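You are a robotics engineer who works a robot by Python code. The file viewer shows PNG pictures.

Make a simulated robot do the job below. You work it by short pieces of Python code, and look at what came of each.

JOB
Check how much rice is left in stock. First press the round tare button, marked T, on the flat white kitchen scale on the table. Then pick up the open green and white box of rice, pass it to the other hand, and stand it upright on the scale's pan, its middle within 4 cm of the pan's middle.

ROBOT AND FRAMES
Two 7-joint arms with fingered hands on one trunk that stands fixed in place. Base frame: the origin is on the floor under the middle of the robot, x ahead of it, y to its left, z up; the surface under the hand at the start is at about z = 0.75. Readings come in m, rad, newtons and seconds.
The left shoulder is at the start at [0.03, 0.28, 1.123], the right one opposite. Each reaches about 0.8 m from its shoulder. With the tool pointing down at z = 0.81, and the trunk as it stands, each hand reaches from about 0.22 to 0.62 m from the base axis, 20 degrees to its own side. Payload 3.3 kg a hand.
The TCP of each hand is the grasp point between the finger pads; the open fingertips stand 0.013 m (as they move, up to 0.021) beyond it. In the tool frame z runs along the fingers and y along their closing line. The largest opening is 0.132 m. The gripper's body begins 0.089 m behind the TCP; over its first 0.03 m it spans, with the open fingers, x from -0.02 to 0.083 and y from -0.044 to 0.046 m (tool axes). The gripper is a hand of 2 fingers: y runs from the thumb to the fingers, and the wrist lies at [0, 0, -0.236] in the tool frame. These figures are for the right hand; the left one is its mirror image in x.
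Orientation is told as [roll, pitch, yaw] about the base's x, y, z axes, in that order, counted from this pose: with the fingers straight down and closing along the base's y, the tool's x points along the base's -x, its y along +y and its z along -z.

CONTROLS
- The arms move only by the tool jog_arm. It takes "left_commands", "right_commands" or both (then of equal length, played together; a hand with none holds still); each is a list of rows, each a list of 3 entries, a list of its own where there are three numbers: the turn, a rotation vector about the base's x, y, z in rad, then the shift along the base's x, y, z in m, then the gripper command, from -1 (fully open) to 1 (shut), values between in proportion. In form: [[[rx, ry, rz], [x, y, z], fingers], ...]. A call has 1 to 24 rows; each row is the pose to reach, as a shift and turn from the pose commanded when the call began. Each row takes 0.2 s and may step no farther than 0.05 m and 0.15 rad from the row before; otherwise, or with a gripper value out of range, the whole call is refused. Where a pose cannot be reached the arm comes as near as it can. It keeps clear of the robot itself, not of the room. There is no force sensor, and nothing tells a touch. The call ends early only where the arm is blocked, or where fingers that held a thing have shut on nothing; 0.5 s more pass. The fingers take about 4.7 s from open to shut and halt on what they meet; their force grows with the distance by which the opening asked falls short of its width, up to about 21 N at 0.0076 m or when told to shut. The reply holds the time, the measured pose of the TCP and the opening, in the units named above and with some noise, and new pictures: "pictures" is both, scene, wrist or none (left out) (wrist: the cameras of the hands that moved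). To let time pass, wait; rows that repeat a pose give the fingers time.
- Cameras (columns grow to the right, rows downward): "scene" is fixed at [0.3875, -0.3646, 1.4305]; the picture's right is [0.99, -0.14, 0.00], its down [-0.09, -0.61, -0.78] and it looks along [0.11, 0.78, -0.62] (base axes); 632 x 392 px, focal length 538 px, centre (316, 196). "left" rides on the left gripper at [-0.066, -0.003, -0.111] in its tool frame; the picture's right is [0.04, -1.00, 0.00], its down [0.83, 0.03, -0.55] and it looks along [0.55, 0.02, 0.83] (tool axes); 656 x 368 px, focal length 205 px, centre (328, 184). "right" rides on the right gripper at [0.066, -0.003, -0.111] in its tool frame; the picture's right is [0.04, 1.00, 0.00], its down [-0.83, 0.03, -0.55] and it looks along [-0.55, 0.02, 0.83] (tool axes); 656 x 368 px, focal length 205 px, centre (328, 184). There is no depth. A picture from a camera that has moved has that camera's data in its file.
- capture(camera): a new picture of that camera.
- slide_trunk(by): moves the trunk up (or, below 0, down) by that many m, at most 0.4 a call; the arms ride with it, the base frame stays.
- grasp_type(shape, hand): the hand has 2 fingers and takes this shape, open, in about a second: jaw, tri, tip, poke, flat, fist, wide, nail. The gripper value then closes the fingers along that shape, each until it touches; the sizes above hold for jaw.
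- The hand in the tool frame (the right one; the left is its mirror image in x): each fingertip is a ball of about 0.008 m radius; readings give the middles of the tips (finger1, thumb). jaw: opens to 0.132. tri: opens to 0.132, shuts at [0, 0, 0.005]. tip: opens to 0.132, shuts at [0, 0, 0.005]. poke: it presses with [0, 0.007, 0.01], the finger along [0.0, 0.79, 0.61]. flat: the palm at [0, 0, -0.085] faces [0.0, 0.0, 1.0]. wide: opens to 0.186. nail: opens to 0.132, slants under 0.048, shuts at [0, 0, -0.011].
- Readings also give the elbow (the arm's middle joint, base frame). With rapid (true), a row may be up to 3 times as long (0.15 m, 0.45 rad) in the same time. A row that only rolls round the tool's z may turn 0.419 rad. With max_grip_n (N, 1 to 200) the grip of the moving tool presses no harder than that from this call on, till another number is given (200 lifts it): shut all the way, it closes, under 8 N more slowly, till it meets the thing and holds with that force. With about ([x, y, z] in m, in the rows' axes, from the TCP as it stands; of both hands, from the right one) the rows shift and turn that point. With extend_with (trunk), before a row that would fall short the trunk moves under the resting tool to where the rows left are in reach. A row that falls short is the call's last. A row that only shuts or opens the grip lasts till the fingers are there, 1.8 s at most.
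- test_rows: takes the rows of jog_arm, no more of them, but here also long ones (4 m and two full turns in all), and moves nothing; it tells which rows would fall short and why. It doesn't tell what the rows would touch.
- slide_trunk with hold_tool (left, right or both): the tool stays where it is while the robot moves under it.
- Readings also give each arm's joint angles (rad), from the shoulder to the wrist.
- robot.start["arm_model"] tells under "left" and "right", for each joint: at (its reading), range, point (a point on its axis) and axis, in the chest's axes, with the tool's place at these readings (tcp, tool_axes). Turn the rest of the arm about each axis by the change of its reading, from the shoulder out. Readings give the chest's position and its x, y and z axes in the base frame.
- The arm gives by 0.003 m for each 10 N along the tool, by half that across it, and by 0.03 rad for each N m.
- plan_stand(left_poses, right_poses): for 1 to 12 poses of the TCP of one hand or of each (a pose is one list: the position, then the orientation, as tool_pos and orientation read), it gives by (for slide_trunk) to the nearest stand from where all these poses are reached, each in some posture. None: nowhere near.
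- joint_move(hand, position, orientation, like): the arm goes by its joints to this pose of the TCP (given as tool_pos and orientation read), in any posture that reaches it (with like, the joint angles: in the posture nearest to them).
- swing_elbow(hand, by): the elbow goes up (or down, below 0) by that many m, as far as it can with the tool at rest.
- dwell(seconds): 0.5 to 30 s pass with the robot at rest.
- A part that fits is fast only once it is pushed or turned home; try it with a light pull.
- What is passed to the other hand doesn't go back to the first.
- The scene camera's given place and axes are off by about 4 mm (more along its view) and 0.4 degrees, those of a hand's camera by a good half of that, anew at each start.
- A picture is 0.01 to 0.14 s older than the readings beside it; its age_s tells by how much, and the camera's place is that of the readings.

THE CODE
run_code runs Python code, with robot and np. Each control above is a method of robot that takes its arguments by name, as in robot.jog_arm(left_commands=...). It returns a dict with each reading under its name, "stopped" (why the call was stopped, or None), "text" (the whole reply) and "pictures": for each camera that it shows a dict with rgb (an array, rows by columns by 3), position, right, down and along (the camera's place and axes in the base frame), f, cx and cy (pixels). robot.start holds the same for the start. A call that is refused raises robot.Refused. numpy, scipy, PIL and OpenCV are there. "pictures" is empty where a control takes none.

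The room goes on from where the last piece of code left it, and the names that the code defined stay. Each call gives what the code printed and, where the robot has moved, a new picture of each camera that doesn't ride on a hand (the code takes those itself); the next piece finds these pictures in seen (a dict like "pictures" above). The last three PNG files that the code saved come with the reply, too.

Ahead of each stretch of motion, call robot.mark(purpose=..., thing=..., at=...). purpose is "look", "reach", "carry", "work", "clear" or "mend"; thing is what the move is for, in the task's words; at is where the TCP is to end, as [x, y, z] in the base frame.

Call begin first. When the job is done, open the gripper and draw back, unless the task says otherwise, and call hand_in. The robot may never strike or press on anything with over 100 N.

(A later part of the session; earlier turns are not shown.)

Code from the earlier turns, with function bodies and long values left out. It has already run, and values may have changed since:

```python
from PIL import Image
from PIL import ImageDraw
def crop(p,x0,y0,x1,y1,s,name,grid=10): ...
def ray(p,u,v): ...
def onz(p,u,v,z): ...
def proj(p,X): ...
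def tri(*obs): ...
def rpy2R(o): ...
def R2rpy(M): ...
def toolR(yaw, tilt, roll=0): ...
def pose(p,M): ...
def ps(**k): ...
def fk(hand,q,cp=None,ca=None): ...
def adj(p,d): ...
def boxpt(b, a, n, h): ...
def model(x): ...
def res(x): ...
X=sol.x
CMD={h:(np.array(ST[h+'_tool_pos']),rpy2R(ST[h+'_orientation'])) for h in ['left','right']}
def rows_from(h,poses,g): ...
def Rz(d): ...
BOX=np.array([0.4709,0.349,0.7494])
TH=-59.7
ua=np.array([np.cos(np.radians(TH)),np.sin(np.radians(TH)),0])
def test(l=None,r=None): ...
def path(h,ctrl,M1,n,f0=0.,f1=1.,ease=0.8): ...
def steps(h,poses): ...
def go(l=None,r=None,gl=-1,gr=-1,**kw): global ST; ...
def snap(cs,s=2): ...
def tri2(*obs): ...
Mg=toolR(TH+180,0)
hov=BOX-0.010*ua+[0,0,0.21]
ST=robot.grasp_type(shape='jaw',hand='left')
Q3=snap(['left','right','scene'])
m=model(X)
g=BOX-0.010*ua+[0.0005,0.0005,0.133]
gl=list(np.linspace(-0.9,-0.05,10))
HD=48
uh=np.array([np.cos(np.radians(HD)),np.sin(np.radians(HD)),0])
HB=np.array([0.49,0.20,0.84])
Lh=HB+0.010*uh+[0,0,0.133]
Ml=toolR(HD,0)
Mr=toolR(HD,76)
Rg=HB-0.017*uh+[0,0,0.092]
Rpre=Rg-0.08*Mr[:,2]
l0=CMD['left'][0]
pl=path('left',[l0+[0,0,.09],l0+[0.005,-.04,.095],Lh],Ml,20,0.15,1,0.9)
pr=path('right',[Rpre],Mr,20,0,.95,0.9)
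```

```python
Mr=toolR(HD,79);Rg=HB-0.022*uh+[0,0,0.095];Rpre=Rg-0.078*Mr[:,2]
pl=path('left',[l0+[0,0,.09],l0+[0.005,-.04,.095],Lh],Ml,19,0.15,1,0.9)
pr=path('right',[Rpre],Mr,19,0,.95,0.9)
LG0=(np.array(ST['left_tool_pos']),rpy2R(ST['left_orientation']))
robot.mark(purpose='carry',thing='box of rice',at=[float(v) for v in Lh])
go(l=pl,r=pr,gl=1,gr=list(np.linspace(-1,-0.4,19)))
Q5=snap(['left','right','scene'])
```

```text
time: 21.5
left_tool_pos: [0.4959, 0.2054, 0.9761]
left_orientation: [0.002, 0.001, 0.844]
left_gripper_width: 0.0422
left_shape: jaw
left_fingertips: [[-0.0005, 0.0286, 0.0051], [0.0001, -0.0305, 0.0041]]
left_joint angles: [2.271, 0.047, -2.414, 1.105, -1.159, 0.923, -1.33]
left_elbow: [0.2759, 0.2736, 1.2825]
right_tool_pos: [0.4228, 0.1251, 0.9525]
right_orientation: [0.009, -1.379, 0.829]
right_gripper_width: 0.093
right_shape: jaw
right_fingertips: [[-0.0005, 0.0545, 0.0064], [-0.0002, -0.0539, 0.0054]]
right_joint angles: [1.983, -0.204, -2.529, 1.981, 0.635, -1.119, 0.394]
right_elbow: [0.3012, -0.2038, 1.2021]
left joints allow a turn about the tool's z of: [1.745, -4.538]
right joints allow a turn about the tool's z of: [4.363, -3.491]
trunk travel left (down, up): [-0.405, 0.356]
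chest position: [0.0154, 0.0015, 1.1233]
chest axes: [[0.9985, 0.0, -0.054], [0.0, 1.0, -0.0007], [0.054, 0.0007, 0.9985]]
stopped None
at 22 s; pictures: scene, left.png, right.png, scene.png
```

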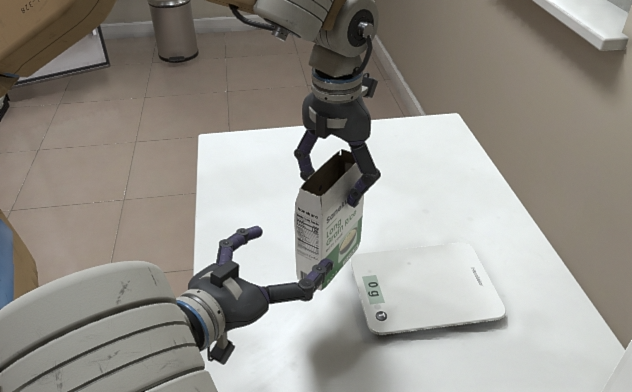

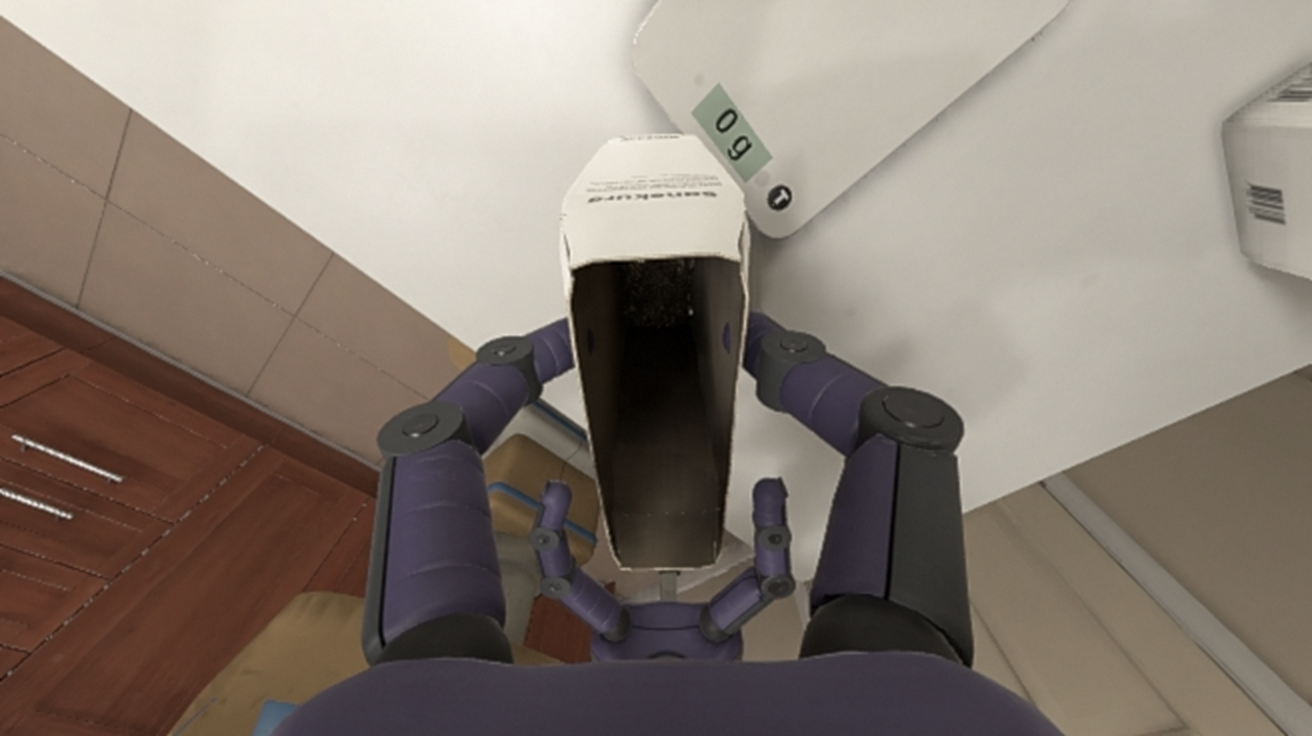

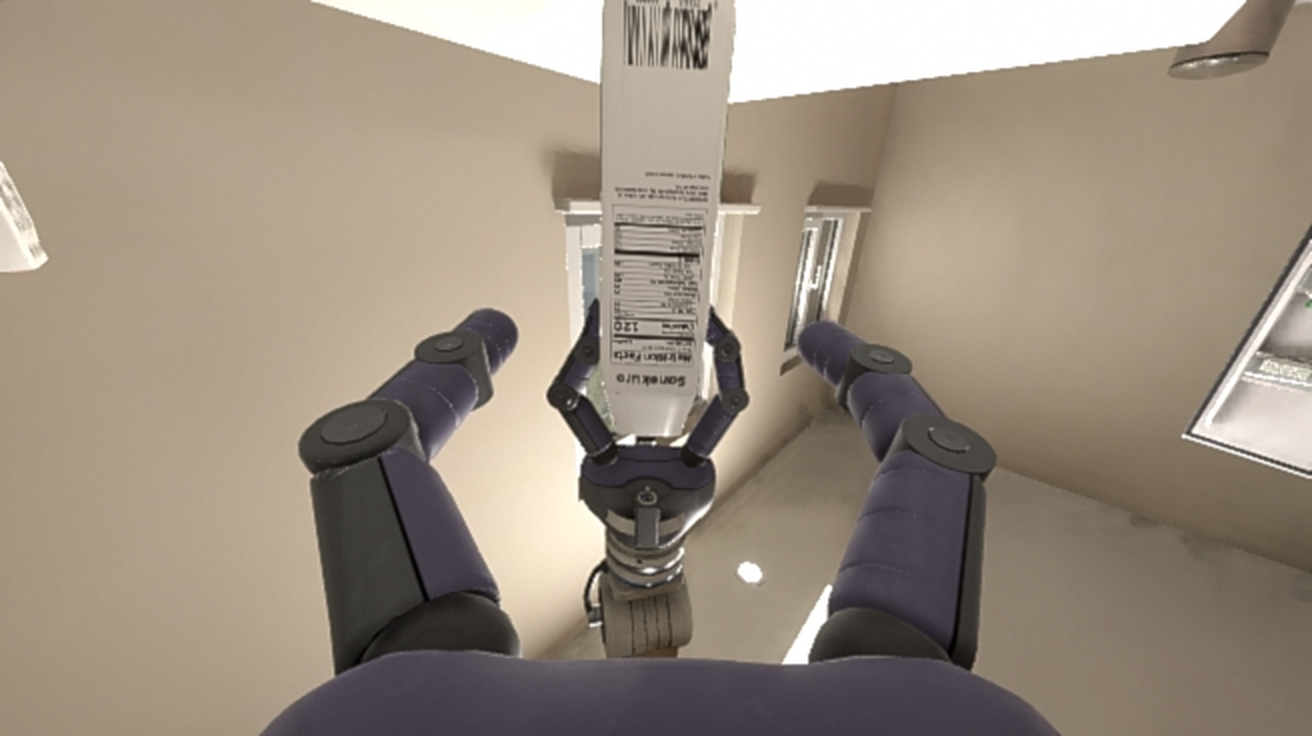

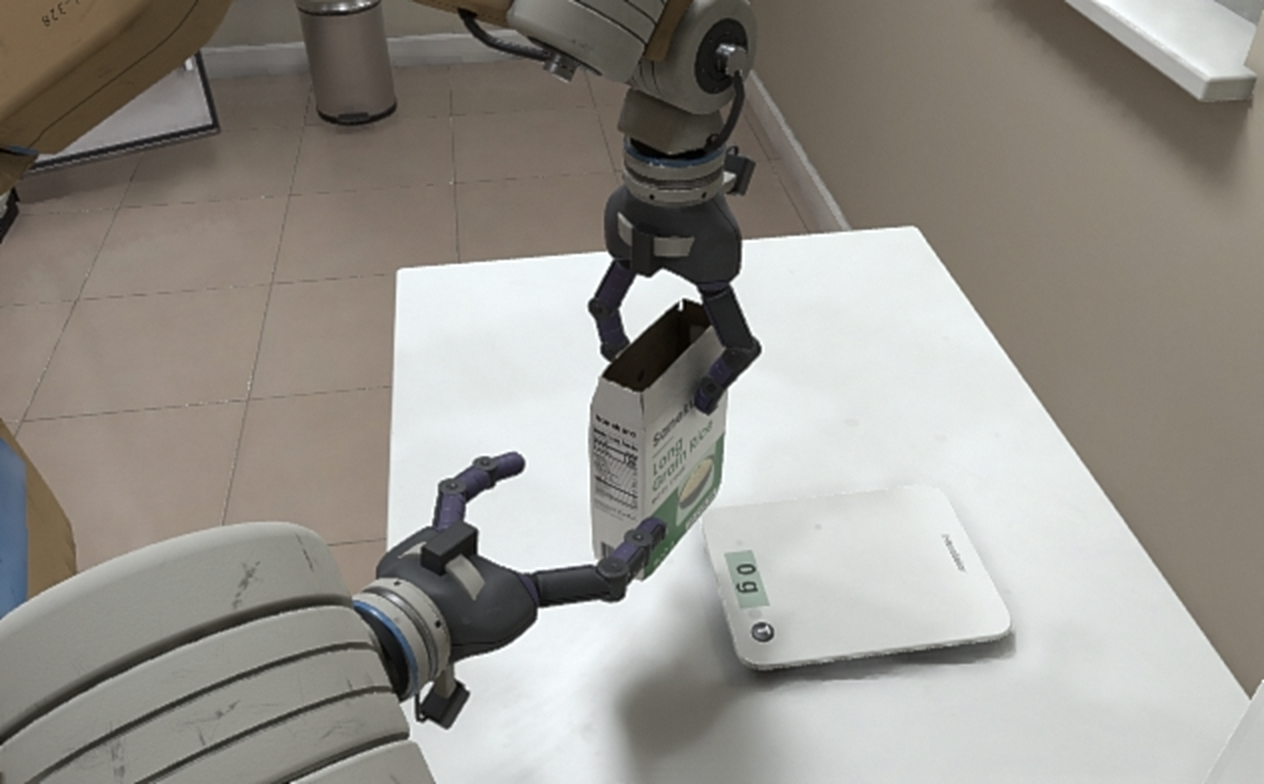

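```python
W_,T_,hg,hf,ht,ia,inn=X[3],X[4],X[6],X[7],X[8],X[9],X[10]
w,t=W_/2,T_/2
# box frame: x toward the far end, y away from printed face, z up, origin bottom middle
BP={'bn':[-w,-t,0],'bf':[w,-t,0],'bb':[-w,t,0],'bbf':[w,t,0],'fn':[-w,-t,hf],'ff':[w,-t,hf],'fb':[-w,t,hf],'fbf':[w,t,hf],
'tn':[-w+ia,-t+inn,ht],'tf':[w-ia,-t+inn,ht],'tbn':[-w+ia,t-inn,ht],'tbf':[w-ia,t-inn,ht],'gn':[-w,-t,hg],'gf':[w,-t,hg]}
ED=[('bn','bf'),('bn','bb'),('bf','bbf'),('bn','fn'),('bf','ff'),('bb','fb'),('bbf','fbf'),('fn','ff'),('fn','fb'),('ff','fbf'),('tn','tf'),('tn','tbn'),('tbn','tbf'),('tf','tbf'),('gn','gf')]
def overlay(p,bp,bM,box,s,name):
    x0,y0,x1,y1=box;crop(p,x0,y0,x1,y1,s,name);im=Image.open(name);d=ImageDraw.Draw(im)
    for a,b in ED:
        A=(proj(p,bp+bM@BP[a])-[x0,y0])*s;B=(proj(p,bp+bM@BP[b])-[x0,y0])*s
        d.line([tuple(A),tuple(B)],fill='cyan')
    im.save(name)
Lp,LM=np.array(ST['left_tool_pos']),rpy2R(ST['left_orientation'])
D=LM@LG0[1].T
bp=Lp+D@(BOX+[0.0005,0.0005,0.001]-LG0[0]);bM=D@Rz(TH+180);print(bp,bM)
S5=adj(Q5['scene'],X[23:29])
overlay(S5,bp,bM,(280,140,380,300),6,'a.png');overlay(Q5['left'],bp,bM,(260,50,400,300),4,'b.png');overlay(Q5['right'],bp,bM,(260,0,400,240),4,'c.png')
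print(CMD)
```

```text
[0.4908 0.1985 0.8421] [[ 0.6655 -0.7464 -0.    ]
 [ 0.7464  0.6655  0.    ]
 [ 0.     -0.      1.    ]]
{'left': (array([0.4967, 0.2074, 0.973 ]), array([[-0.6691, -0.7431,  0.    ],
       [-0.7431,  0.6691, -0.    ],
       [ 0.    ,  0.    , -1.    ]])), 'right': (array([0.424 , 0.1268, 0.9499]), array([[-0.1277, -0.7431,  0.6568],
       [-0.1418,  0.6691,  0.7295],
       [-0.9816, -0.    , -0.1908]]))}
at 22 s; pictures: a.png, b.png, c.png
```

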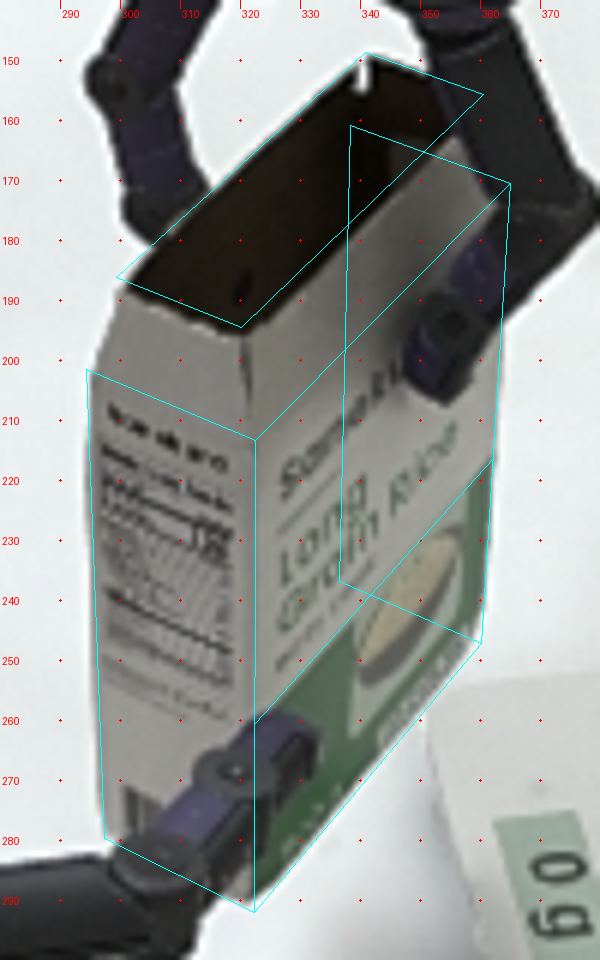

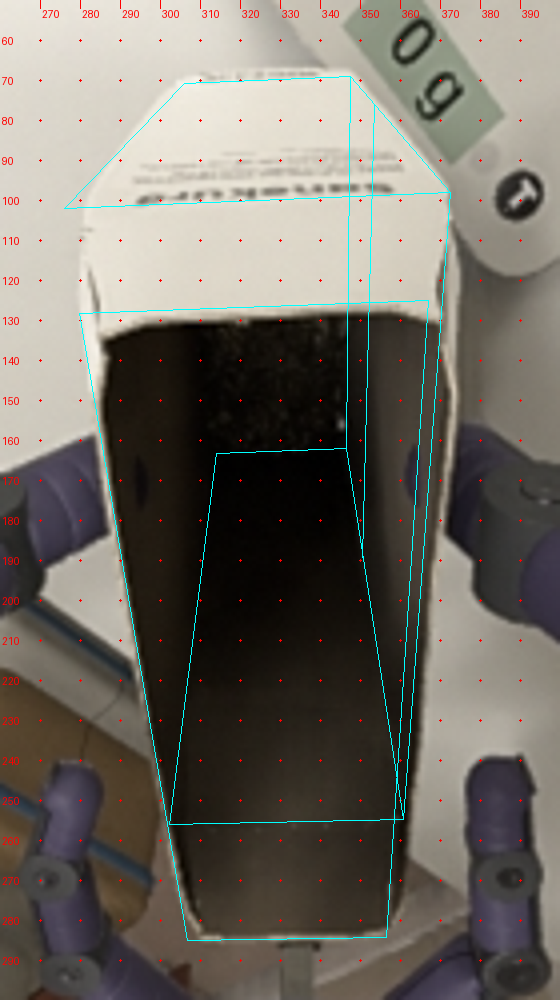

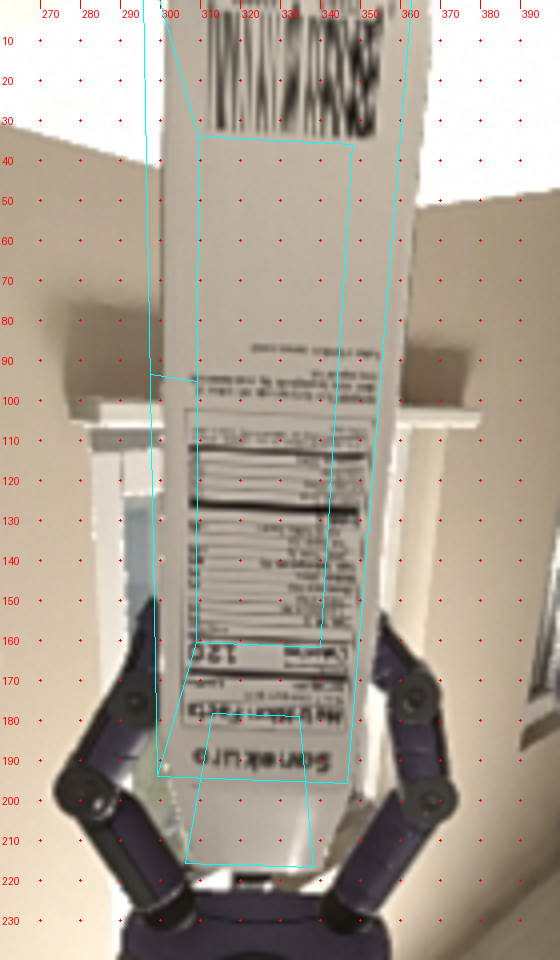

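```python
Rg=np.array([0.4845,0.1925,0.9325])
robot.mark(purpose='reach',thing='box of rice',at=[float(v) for v in Rg])
pr=path('right',[Rg],Mr,9)
gr=list(np.linspace(-0.4,0.0,9));pr.append(pr[-1]);gr.append(1)
go(r=pr,gr=gr,max_grip_n=15)
Q6=snap(['left','right','scene'])
```

```text
time: 25.4
left_tool_pos: [0.496, 0.2056, 0.9758]
left_orientation: [0.002, 0.001, 0.844]
left_gripper_width: 0.0422
left_shape: jaw
left_fingertips: [[-0.0005, 0.0286, 0.0051], [0.0001, -0.0305, 0.0041]]
left_joint angles: [2.271, 0.049, -2.412, 1.107, -1.159, 0.922, -1.328]
left_elbow: [0.2755, 0.2761, 1.279]
right_tool_pos: [0.4838, 0.1897, 0.9327]
right_orientation: [0.012, -1.381, 0.827]
right_gripper_width: 0.0419
right_shape: jaw
right_fingertips: [[0.0005, 0.029, 0.005], [-0.0003, -0.0286, 0.0038]]
right_joint angles: [1.625, -0.134, -2.155, 1.534, 0.284, -0.81, 0.237]
right_elbow: [0.317, -0.218, 1.1087]
right joints allow a turn about the tool's z of: [3.142, -0.698]
trunk travel left (down, up): [-0.405, 0.356]
chest position: [0.0157, 0.0016, 1.1234]
chest axes: [[0.9985, 0.0, -0.0542], [0.0, 1.0, -0.0008], [0.0542, 0.0008, 0.9985]]
stopped None
at 25 s; pictures: scene, left.png, right.png, scene.png
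```

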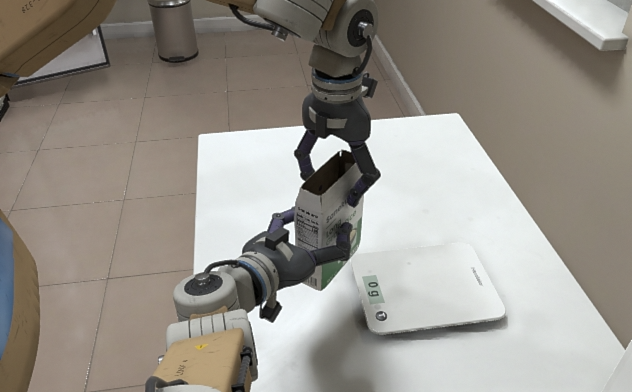

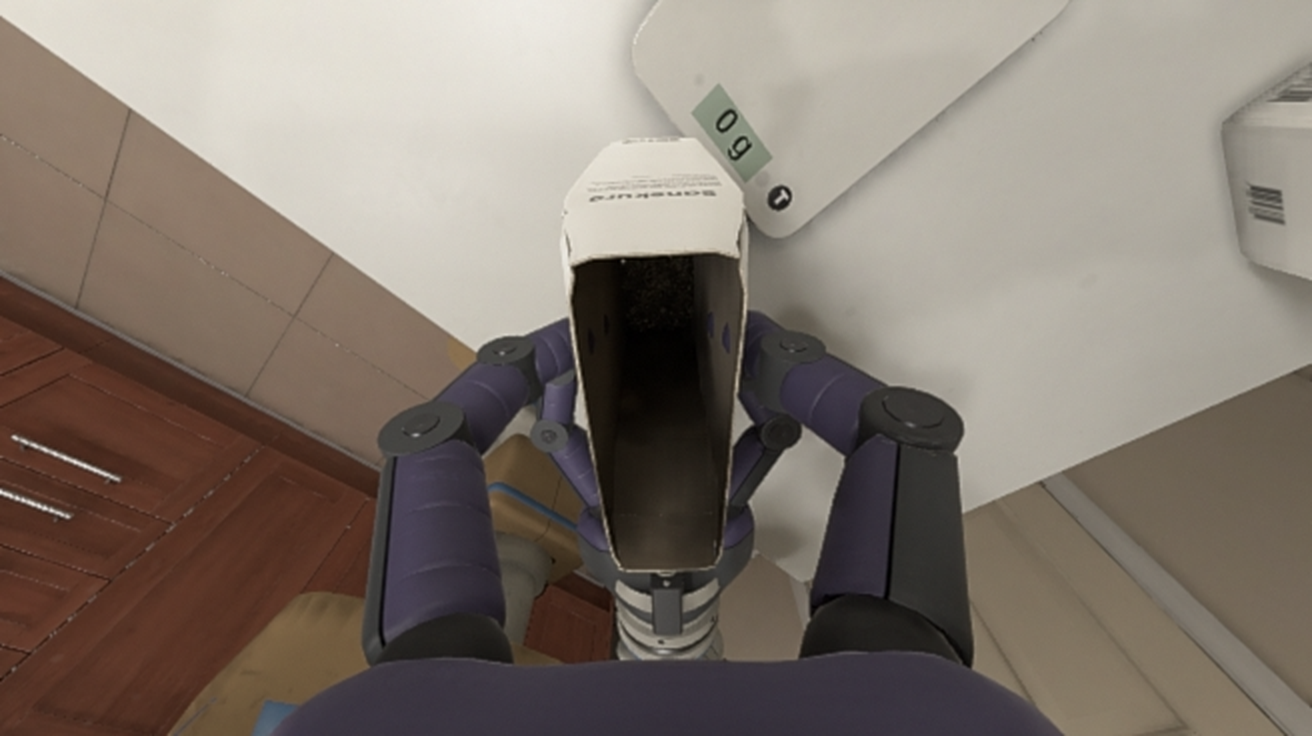

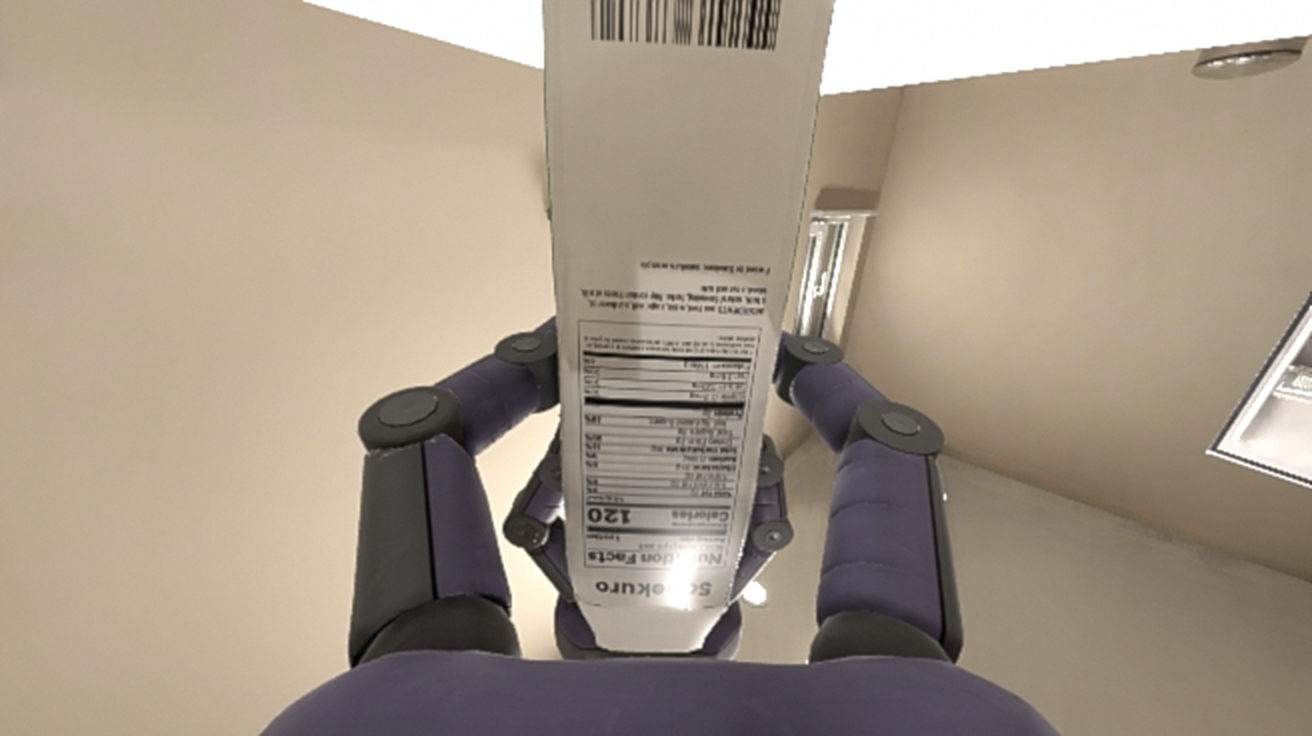

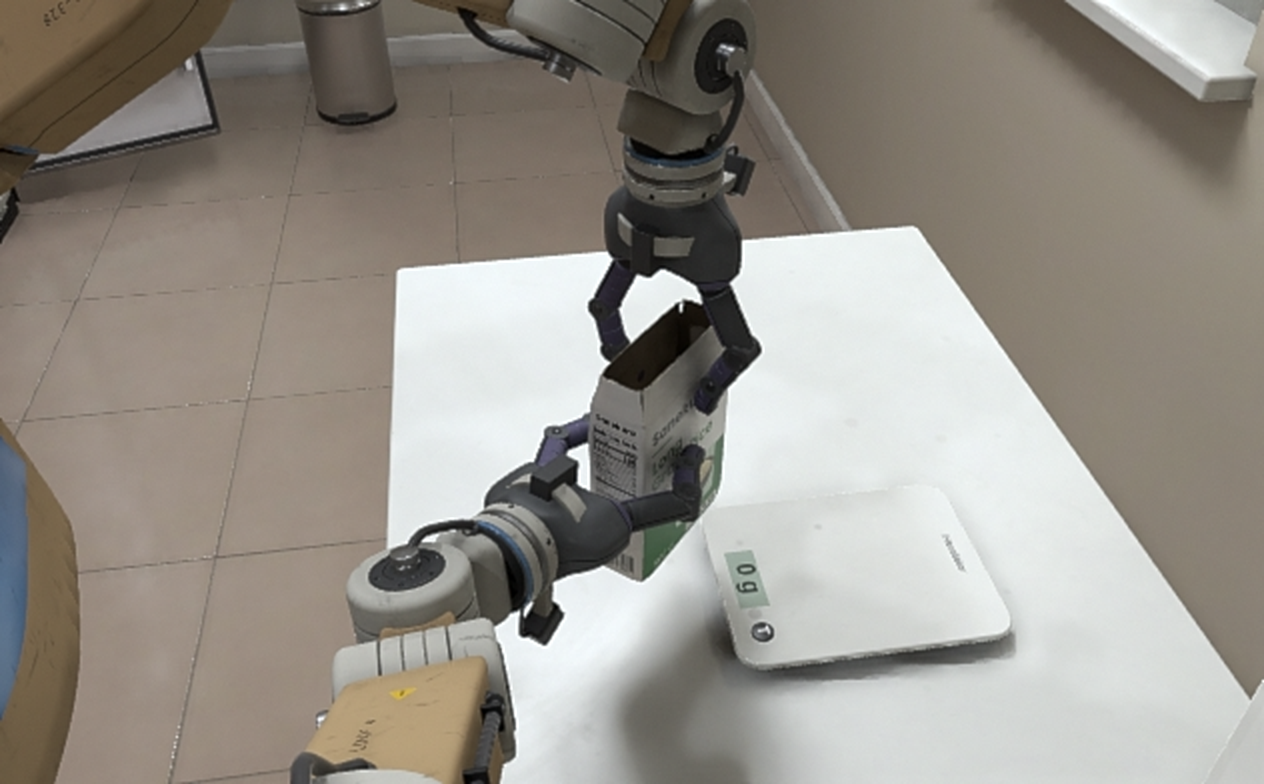

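```python
RG0=(np.array(ST['right_tool_pos']),rpy2R(ST['right_orientation']))
l0,M0=CMD['left']
end=np.array([0.45,0.39,1.08])
pl=[(l0,M0)]+path('left',[l0+[0,0,.10],l0+[0,0.03,.11],end],toolR(120,0),18,0.28,1,0.7)
print(steps('left',pl))
gl=[-0.2]+list(np.linspace(-0.3,-1,9))+[-1]*9
t=robot.test_rows(left_commands=rows_from('left',pl,gl))['text'];print(t)
print(np.array([list(p)+[np.degrees(R2rpy(M)[2])] for p,M in pl]))
if t.startswith('every row') and steps('left',pl)[1]<0.15:
    robot.mark(purpose='clear',thing='box of rice',at=[float(v) for v in end])
    go(l=pl,gl=gl)
    Q7=snap(['left','right','scene'])
```

```text
(np.float64(0.01942619200476902), 0.1306966721667822)
left hand would fall short: row 7, 8, 9, 10, 11, 12, 13, 14, 15, 16, 17, 18, 19 (row 7: joint 3, 5 at its end (1 is at the shoulder); short by 0.009 m and 0.017 rad; another posture of the arm reaches the last pose; with extend_with the robot looks for a place from which the rows are in reach)
left fingertips at the last pose, as now bent (base frame): [[0.425, 0.374, 1.077], [0.475, 0.403, 1.078]]
[[  0.4967   0.2074   0.973   48.    ]
 [  0.4967   0.2075   0.979   48.    ]
 [  0.4967   0.2077   0.9879  48.    ]
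 [  0.4966   0.2083   0.9995  48.    ]
 [  0.4965   0.2099   1.0132  48.    ]
 [  0.4961   0.2133   1.0285  48.    ]
 [  0.4951   0.2199   1.0443  50.3887]
 [  0.493    0.2314   1.0582  54.3762]
 [  0.4895   0.2473   1.068   59.6196]
 [  0.4853   0.2653   1.0739  65.841 ]
 [  0.4805   0.2839   1.0772  72.7626]
 [  0.4756   0.3022   1.079   80.1065]
 [  0.4707   0.3198   1.0799  87.5949]
 [  0.466    0.3364   1.0803  94.9499]
 [  0.4616   0.3514   1.0804 101.8937]
 [  0.4577   0.3647   1.0804 108.1484]
 [  0.4543   0.3757   1.0802 113.4363]
 [  0.4517   0.3843   1.0801 117.4794]
 [  0.45     0.39     1.08   120.    ]]
at 25 s; pictures: scene
```

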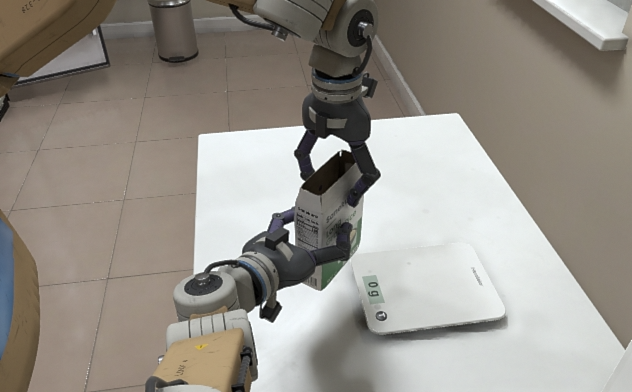

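```python
def boxdist(Pw,bp,bM):
    q=(Pw-bp)@bM-[0,0,ht/2];d=np.abs(q)-[w_,t_,ht/2]
    return np.linalg.norm(np.maximum(d,0),axis=1)+np.minimum(d.max(1),0)
w_,t_=W_/2,T_/2
def fingerpts(op):
    y=op/2+.008;k=0.045+op*0.2
    a=[np.linspace([0,y,.006],[0,k,-.04],6),np.linspace([0,k,-.04],[0,.03,-.095],6)]
    a=np.concatenate(a);return np.r_[a,a*[1,-1,1]]
def lcam(p,M):
    return dict(position=p+M@[-.066,-.003,-.111],right=M@[.04,-1,0],down=M@[.83,.03,-.55],along=M@[.55,.02,.83],f=205.4,cx=328,cy=184)
end=np.array([0.46,0.40,1.09])
for tilt,roll in [(25,-45),(30,-45),(35,-45)]:
    Me=toolR(15,tilt,roll)
    pl=[(l0,M0)]+path('left',[l0+[0,0,.10],l0+[0,0.03,.11],end],Me,14,0.05,0.8,0.7)
    gl=[-0.25]+list(np.linspace(-0.35,-1,8))+[-1]*6
    print(tilt,steps('left',pl),robot.test_rows(left_commands=rows_from('left',pl,gl))['text'])
    print([round(boxdist(p+fingerpts(.066*(1-g))@M.T,bp,bM).min()-.01,3) for (p,M),g in zip(pl,gl)])
    c=lcam(end-[0,0,.2],Me);print(proj(c,[.646,.199,.77]),proj(c,[.646,.199,.9]),proj(c,[.56,.199,.77]))
```

```text
25 (np.float64(0.025774792128331517), 0.061633841180491415) every row is in reach
left fingertips at the last pose, as now bent (base frame): [[0.439, 0.413, 1.079], [0.485, 0.383, 1.097]]
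[np.float64(0.016), np.float64(0.019), np.float64(0.022), np.float64(0.024), np.float64(0.028), np.float64(0.039), np.float64(0.05), np.float64(0.061), np.float64(0.072), np.float64(0.083), np.float64(0.094), np.float64(0.107), np.float64(0.118), np.float64(0.127), np.float64(0.134)]
[466.9075 185.1824] [583.7108 216.8302] [426.8215 218.8008]
30 (np.float64(0.025774792128331517), 0.07180685742633149) every row is in reach
left fingertips at the last pose, as now bent (base frame): [[0.44, 0.414, 1.078], [0.485, 0.383, 1.099]]
[np.float64(0.016), np.float64(0.019), np.float64(0.022), np.float64(0.024), np.float64(0.028), np.float64(0.04), np.float64(0.052), np.float64(0.063), np.float64(0.075), np.float64(0.086), np.float64(0.097), np.float64(0.109), np.float64(0.121), np.float64(0.13), np.float64(0.136)]
[456.8504 188.7918] [568.8785 212.4658] [421.0471 223.195 ]
35 (np.float64(0.025774792128331517), 0.08222236969178588) every row is in reach
left fingertips at the last pose, as now bent (base frame): [[0.441, 0.414, 1.076], [0.484, 0.383, 1.101]]
[np.float64(0.016), np.float64(0.019), np.float64(0.022), np.float64(0.024), np.float64(0.029), np.float64(0.041), np.float64(0.054), np.float64(0.066), np.float64(0.078), np.float64(0.088), np.float64(0.1), np.float64(0.112), np.float64(0.123), np.float64(0.132), np.float64(0.138)]
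[447.5276 192.7689] [554.839  209.1807] [415.6898 227.8848]
at 25 s; pictures: scene
```

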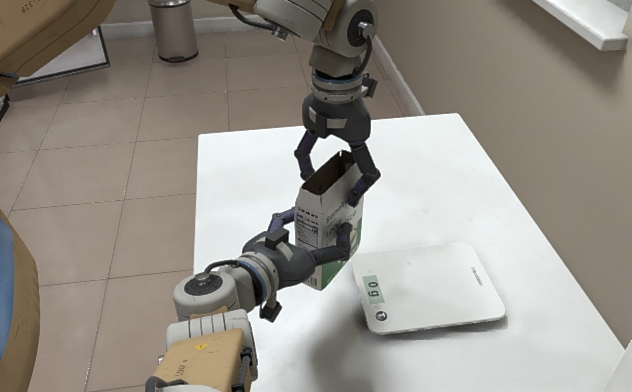

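```python
Me=toolR(15,25,-90)
pl=[(l0,M0)]+path('left',[l0+[0,0,.10],l0+[0,0.03,.11],end],Me,14,0.08,0.85,0.7)
gl=[-0.25]+list(np.linspace(-0.35,-1,8))+[-1]*6
tx=robot.test_rows(left_commands=rows_from('left',pl,gl))['text'];print(tx,steps('left',pl))
cl=[float(round(boxdist(p+fingerpts(.066*(1-g))@M.T,bp,bM).min()-.01,3)) for (p,M),g in zip(pl,gl)];print(cl)
c=lcam(end-[0,0,.2],Me);print(proj(c,[.646,.199,.77]),proj(c,[.646,.199,.9]),proj(c,[.56,.199,.77]))
if tx.startswith('every row') and min(cl)>0.012:
    robot.mark(purpose='clear',thing='box of rice',at=[float(v) for v in end])
    go(l=pl,gl=gl)
    Q7=snap(['left','right','scene'])
```

```text
every row is in reach
left fingertips at the last pose, as now bent (base frame): [[0.437, 0.392, 1.075], [0.487, 0.406, 1.101]] (np.float64(0.025774792128331517), 0.13481367992453272)
[0.016, 0.019, 0.022, 0.024, 0.027, 0.039, 0.052, 0.071, 0.091, 0.11, 0.125, 0.137, 0.148, 0.159, 0.167]
[366.587  237.7469] [417.499  299.4004] [326.9148 245.5598]
time: 30.2
left_tool_pos: [0.4586, 0.3981, 1.0909]
left_orientation: [-0.43, 0.0, 1.833]
left_gripper_width: 0.1316
left_shape: jaw
left_fingertips: [[-0.0003, 0.074, 0.0059], [0.0002, -0.0742, 0.0049]]
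left_joint angles: [2.691, 0.73, -2.222, 1.663, -1.429, 0.374, -0.538]
left_elbow: [0.1536, 0.4593, 1.3192]
right_tool_pos: [0.484, 0.1897, 0.9325]
right_orientation: [0.01, -1.381, 0.827]
right_gripper_width: 0.0419
right_shape: jaw
right_fingertips: [[0.0005, 0.029, 0.005], [-0.0003, -0.0286, 0.0038]]
right_joint angles: [1.625, -0.131, -2.157, 1.534, 0.286, -0.808, 0.237]
right_elbow: [0.3137, -0.2212, 1.1106]
left joints allow a turn about the tool's z of: [2.443, -3.491]
trunk travel left (down, up): [-0.405, 0.356]
chest position: [0.0157, 0.002, 1.1235]
chest axes: [[0.9986, -0.0001, -0.0536], [0.0, 1.0, -0.0019], [0.0536, 0.0019, 0.9986]]
stopped None
at 30 s; pictures: scene, left.png, right.png, scene.png
```

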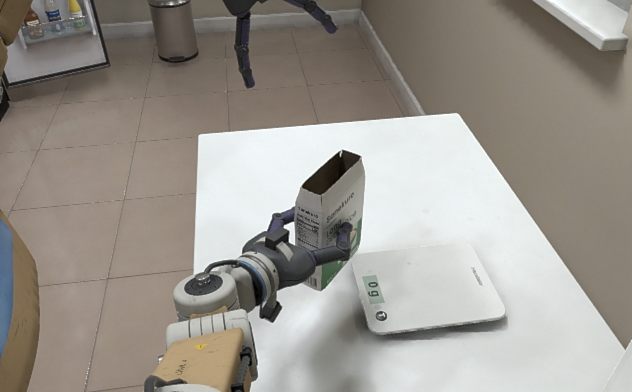

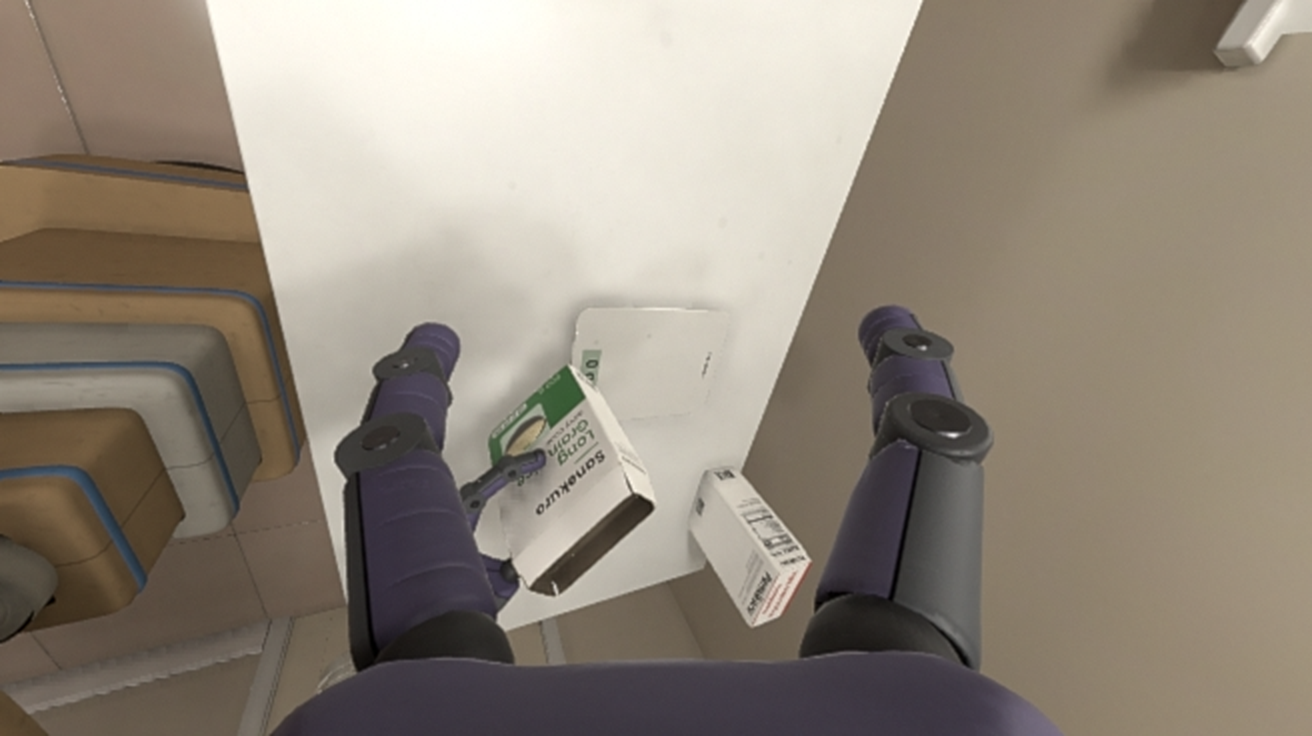

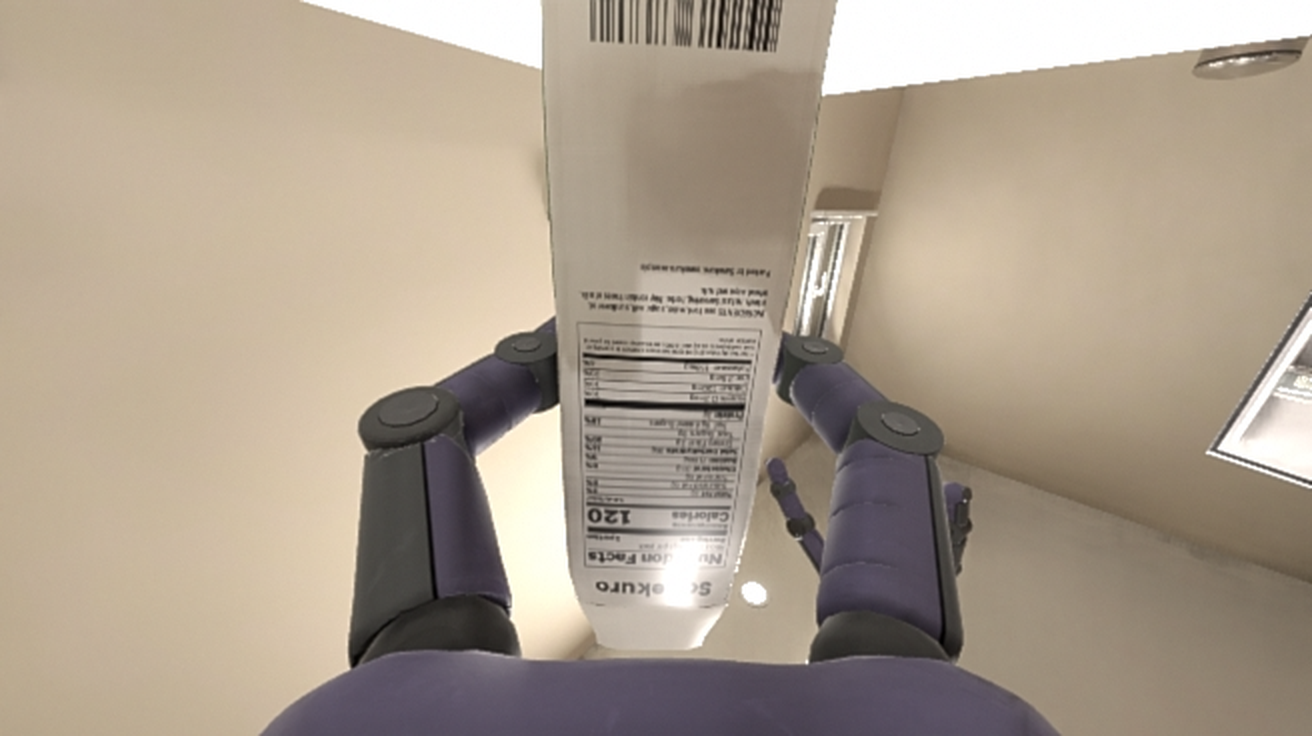

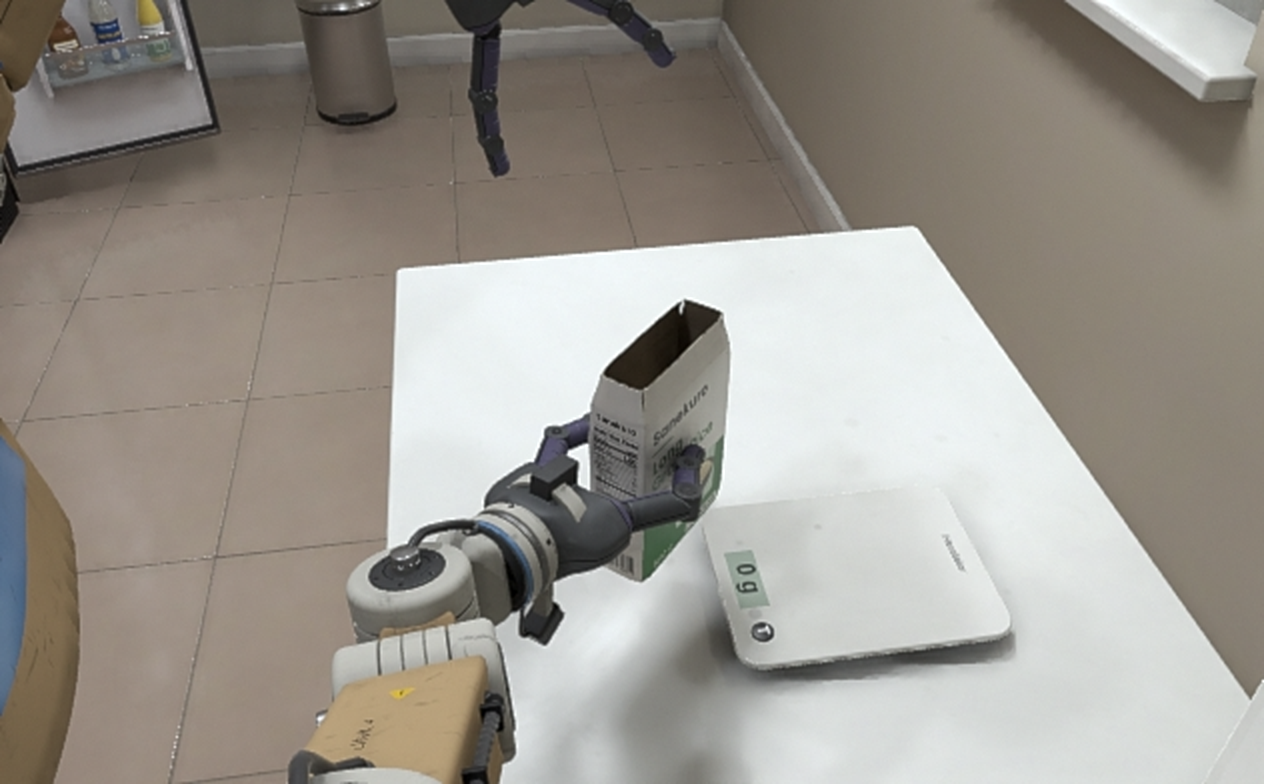

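```python
Mpl=toolR(38,79);u38=np.array([np.cos(np.radians(38)),np.sin(np.radians(38)),0])
Tp=np.array([0.650,0.198,0.861])-0.011*u38
print(ps(right_poses=[pose(Tp,Mpl),pose(Tp+[0,0,.02],Mpl)]))
robot.mark(purpose='carry',thing='box of rice',at=[float(v) for v in Tp])
ST=robot.slide_trunk(by=-0.21,hold_tool='right');print(ST['text'],ST['stopped'])
Q8=snap(['left','right','scene'])
```

```text
by: -0.3
time: 34.0
left_tool_pos: [0.4599, 0.3981, 0.8824]
left_orientation: [-0.43, 0.0, 1.835]
left_gripper_width: 0.1316
left_shape: jaw
left_fingertips: [[-0.0003, 0.074, 0.0059], [0.0002, -0.0742, 0.0049]]
left_joint angles: [2.92, 0.789, -2.217, 1.806, -1.466, 0.389, -0.471]
left_elbow: [0.1662, 0.4697, 1.1054]
right_tool_pos: [0.4834, 0.1897, 0.933]
right_orientation: [0.007, -1.381, 0.83]
right_gripper_width: 0.0419
right_shape: jaw
right_fingertips: [[0.0005, 0.029, 0.005], [-0.0003, -0.0286, 0.0038]]
right_joint angles: [2.065, -0.035, -1.459, 1.719, -0.667, -0.763, 0.654]
right_elbow: [0.3395, -0.2426, 1.0023]
trunk travel left (down, up): [-0.195, 0.566]
chest position: [0.0435, 0.0014, 0.9142]
chest axes: [[0.9805, -0.0004, -0.1965], [0.0, 1.0, -0.0019], [0.1965, 0.0019, 0.9805]] None
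at 34 s; pictures: scene, left.png, right.png, scene.png
```

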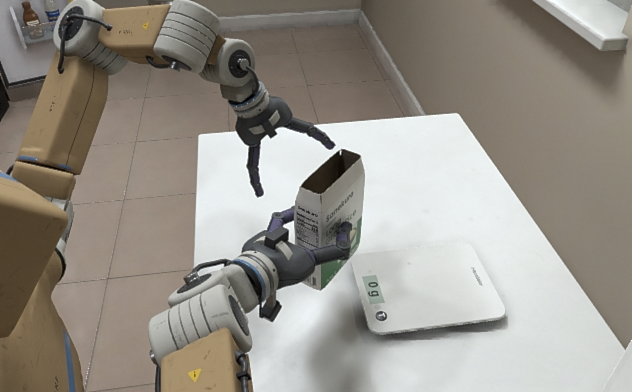

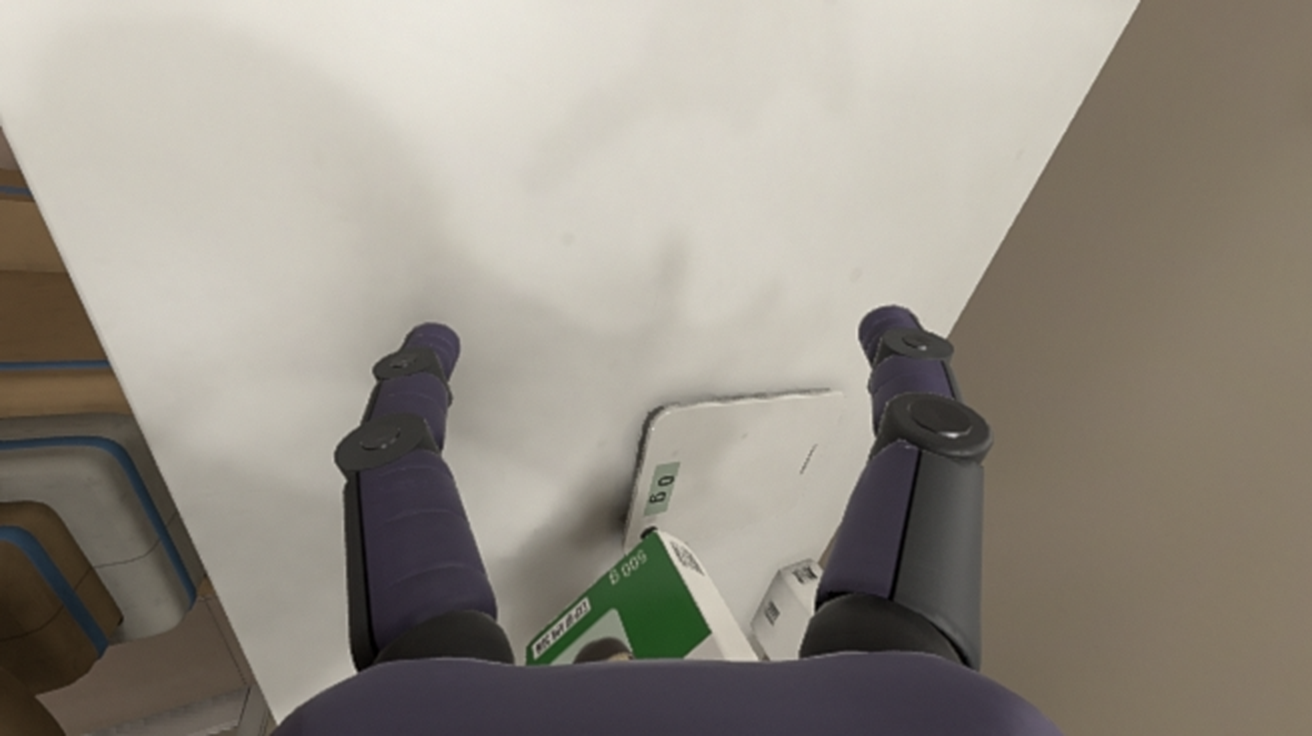

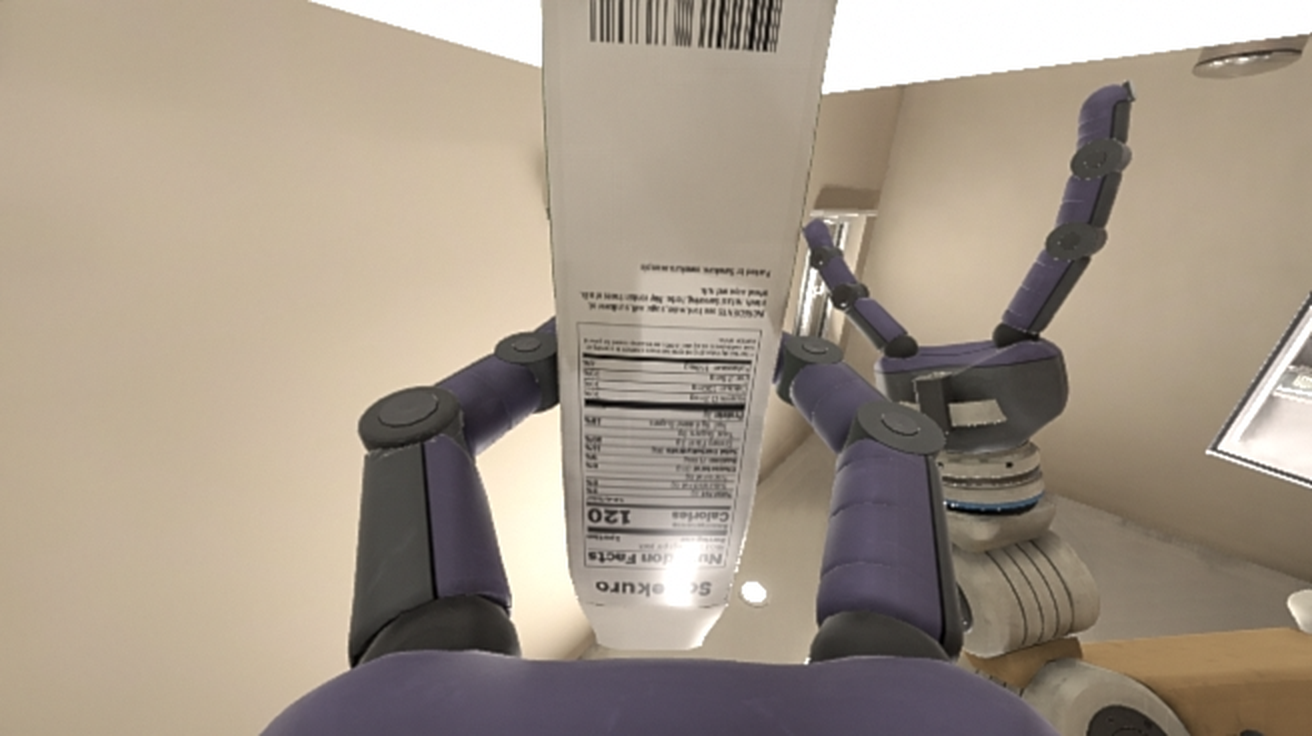

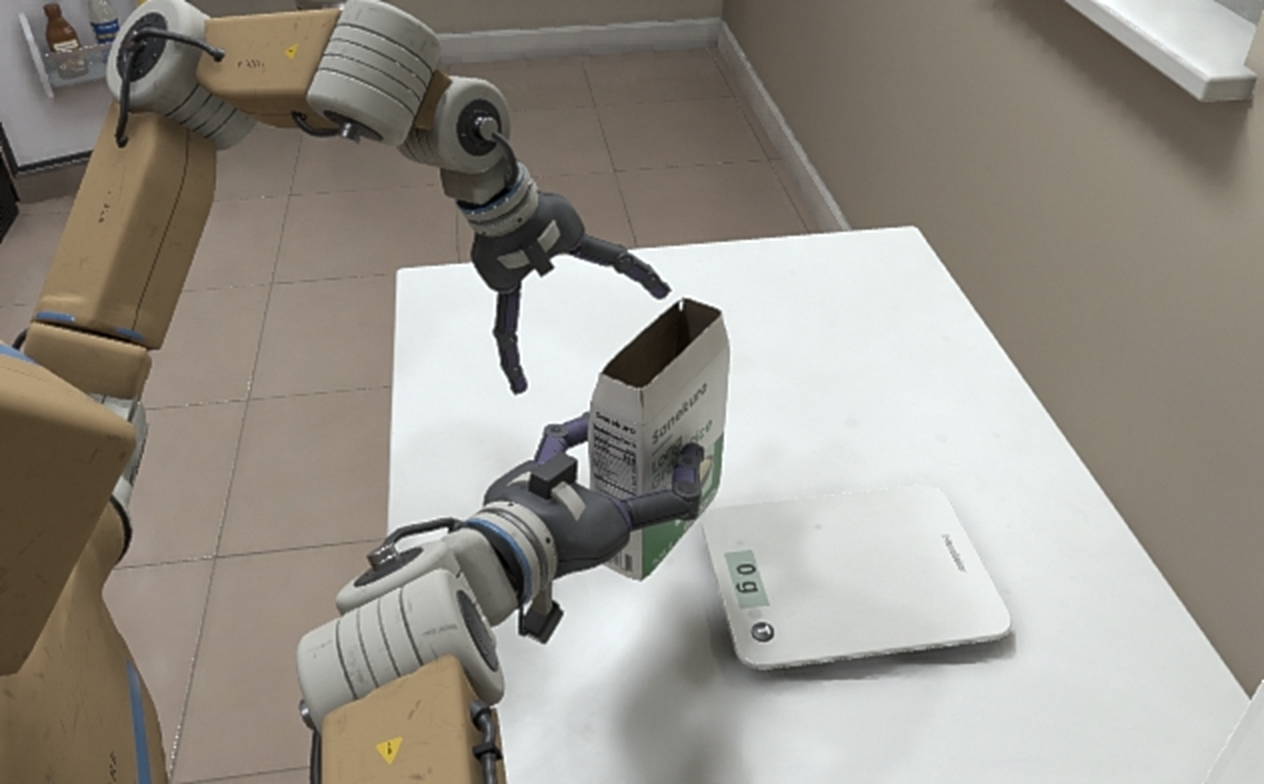

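```python
S8=adj(Q8['scene'],X[23:29])
bp=np.array([0.4908,0.1985,0.841])
overlay(S8,bp,bM,(280,140,380,300),6,'a.png');overlay(Q8['left'],bp,bM,(250,180,430,340),6,'b.png');overlay(Q7['left'],bp,bM,(230,140,380,310),6,'c.png')
CMD['right']=(np.array(ST['right_tool_pos']),rpy2R(ST['right_orientation']))
for dx in [0,0.005,0.012]:
    pr=path('right',[Tp+[dx-.02,0,.07],Tp+[dx,0,.012]],Mpl,12)+[(Tp+[dx,0,-.003],Mpl)]
    print(robot.test_rows(right_commands=rows_from('right',pr,1))['text'])
```

```text
every row is in reach
right fingertips at the last pose, as now bent (base frame): [[0.627, 0.217, 0.857], [0.662, 0.171, 0.857]]
every row is in reach
right fingertips at the last pose, as now bent (base frame): [[0.632, 0.217, 0.857], [0.667, 0.171, 0.857]]
every row is in reach
right fingertips at the last pose, as now bent (base frame): [[0.639, 0.217, 0.857], [0.674, 0.171, 0.857]]
at 34 s; pictures: scene, a.png, b.png, c.png
```

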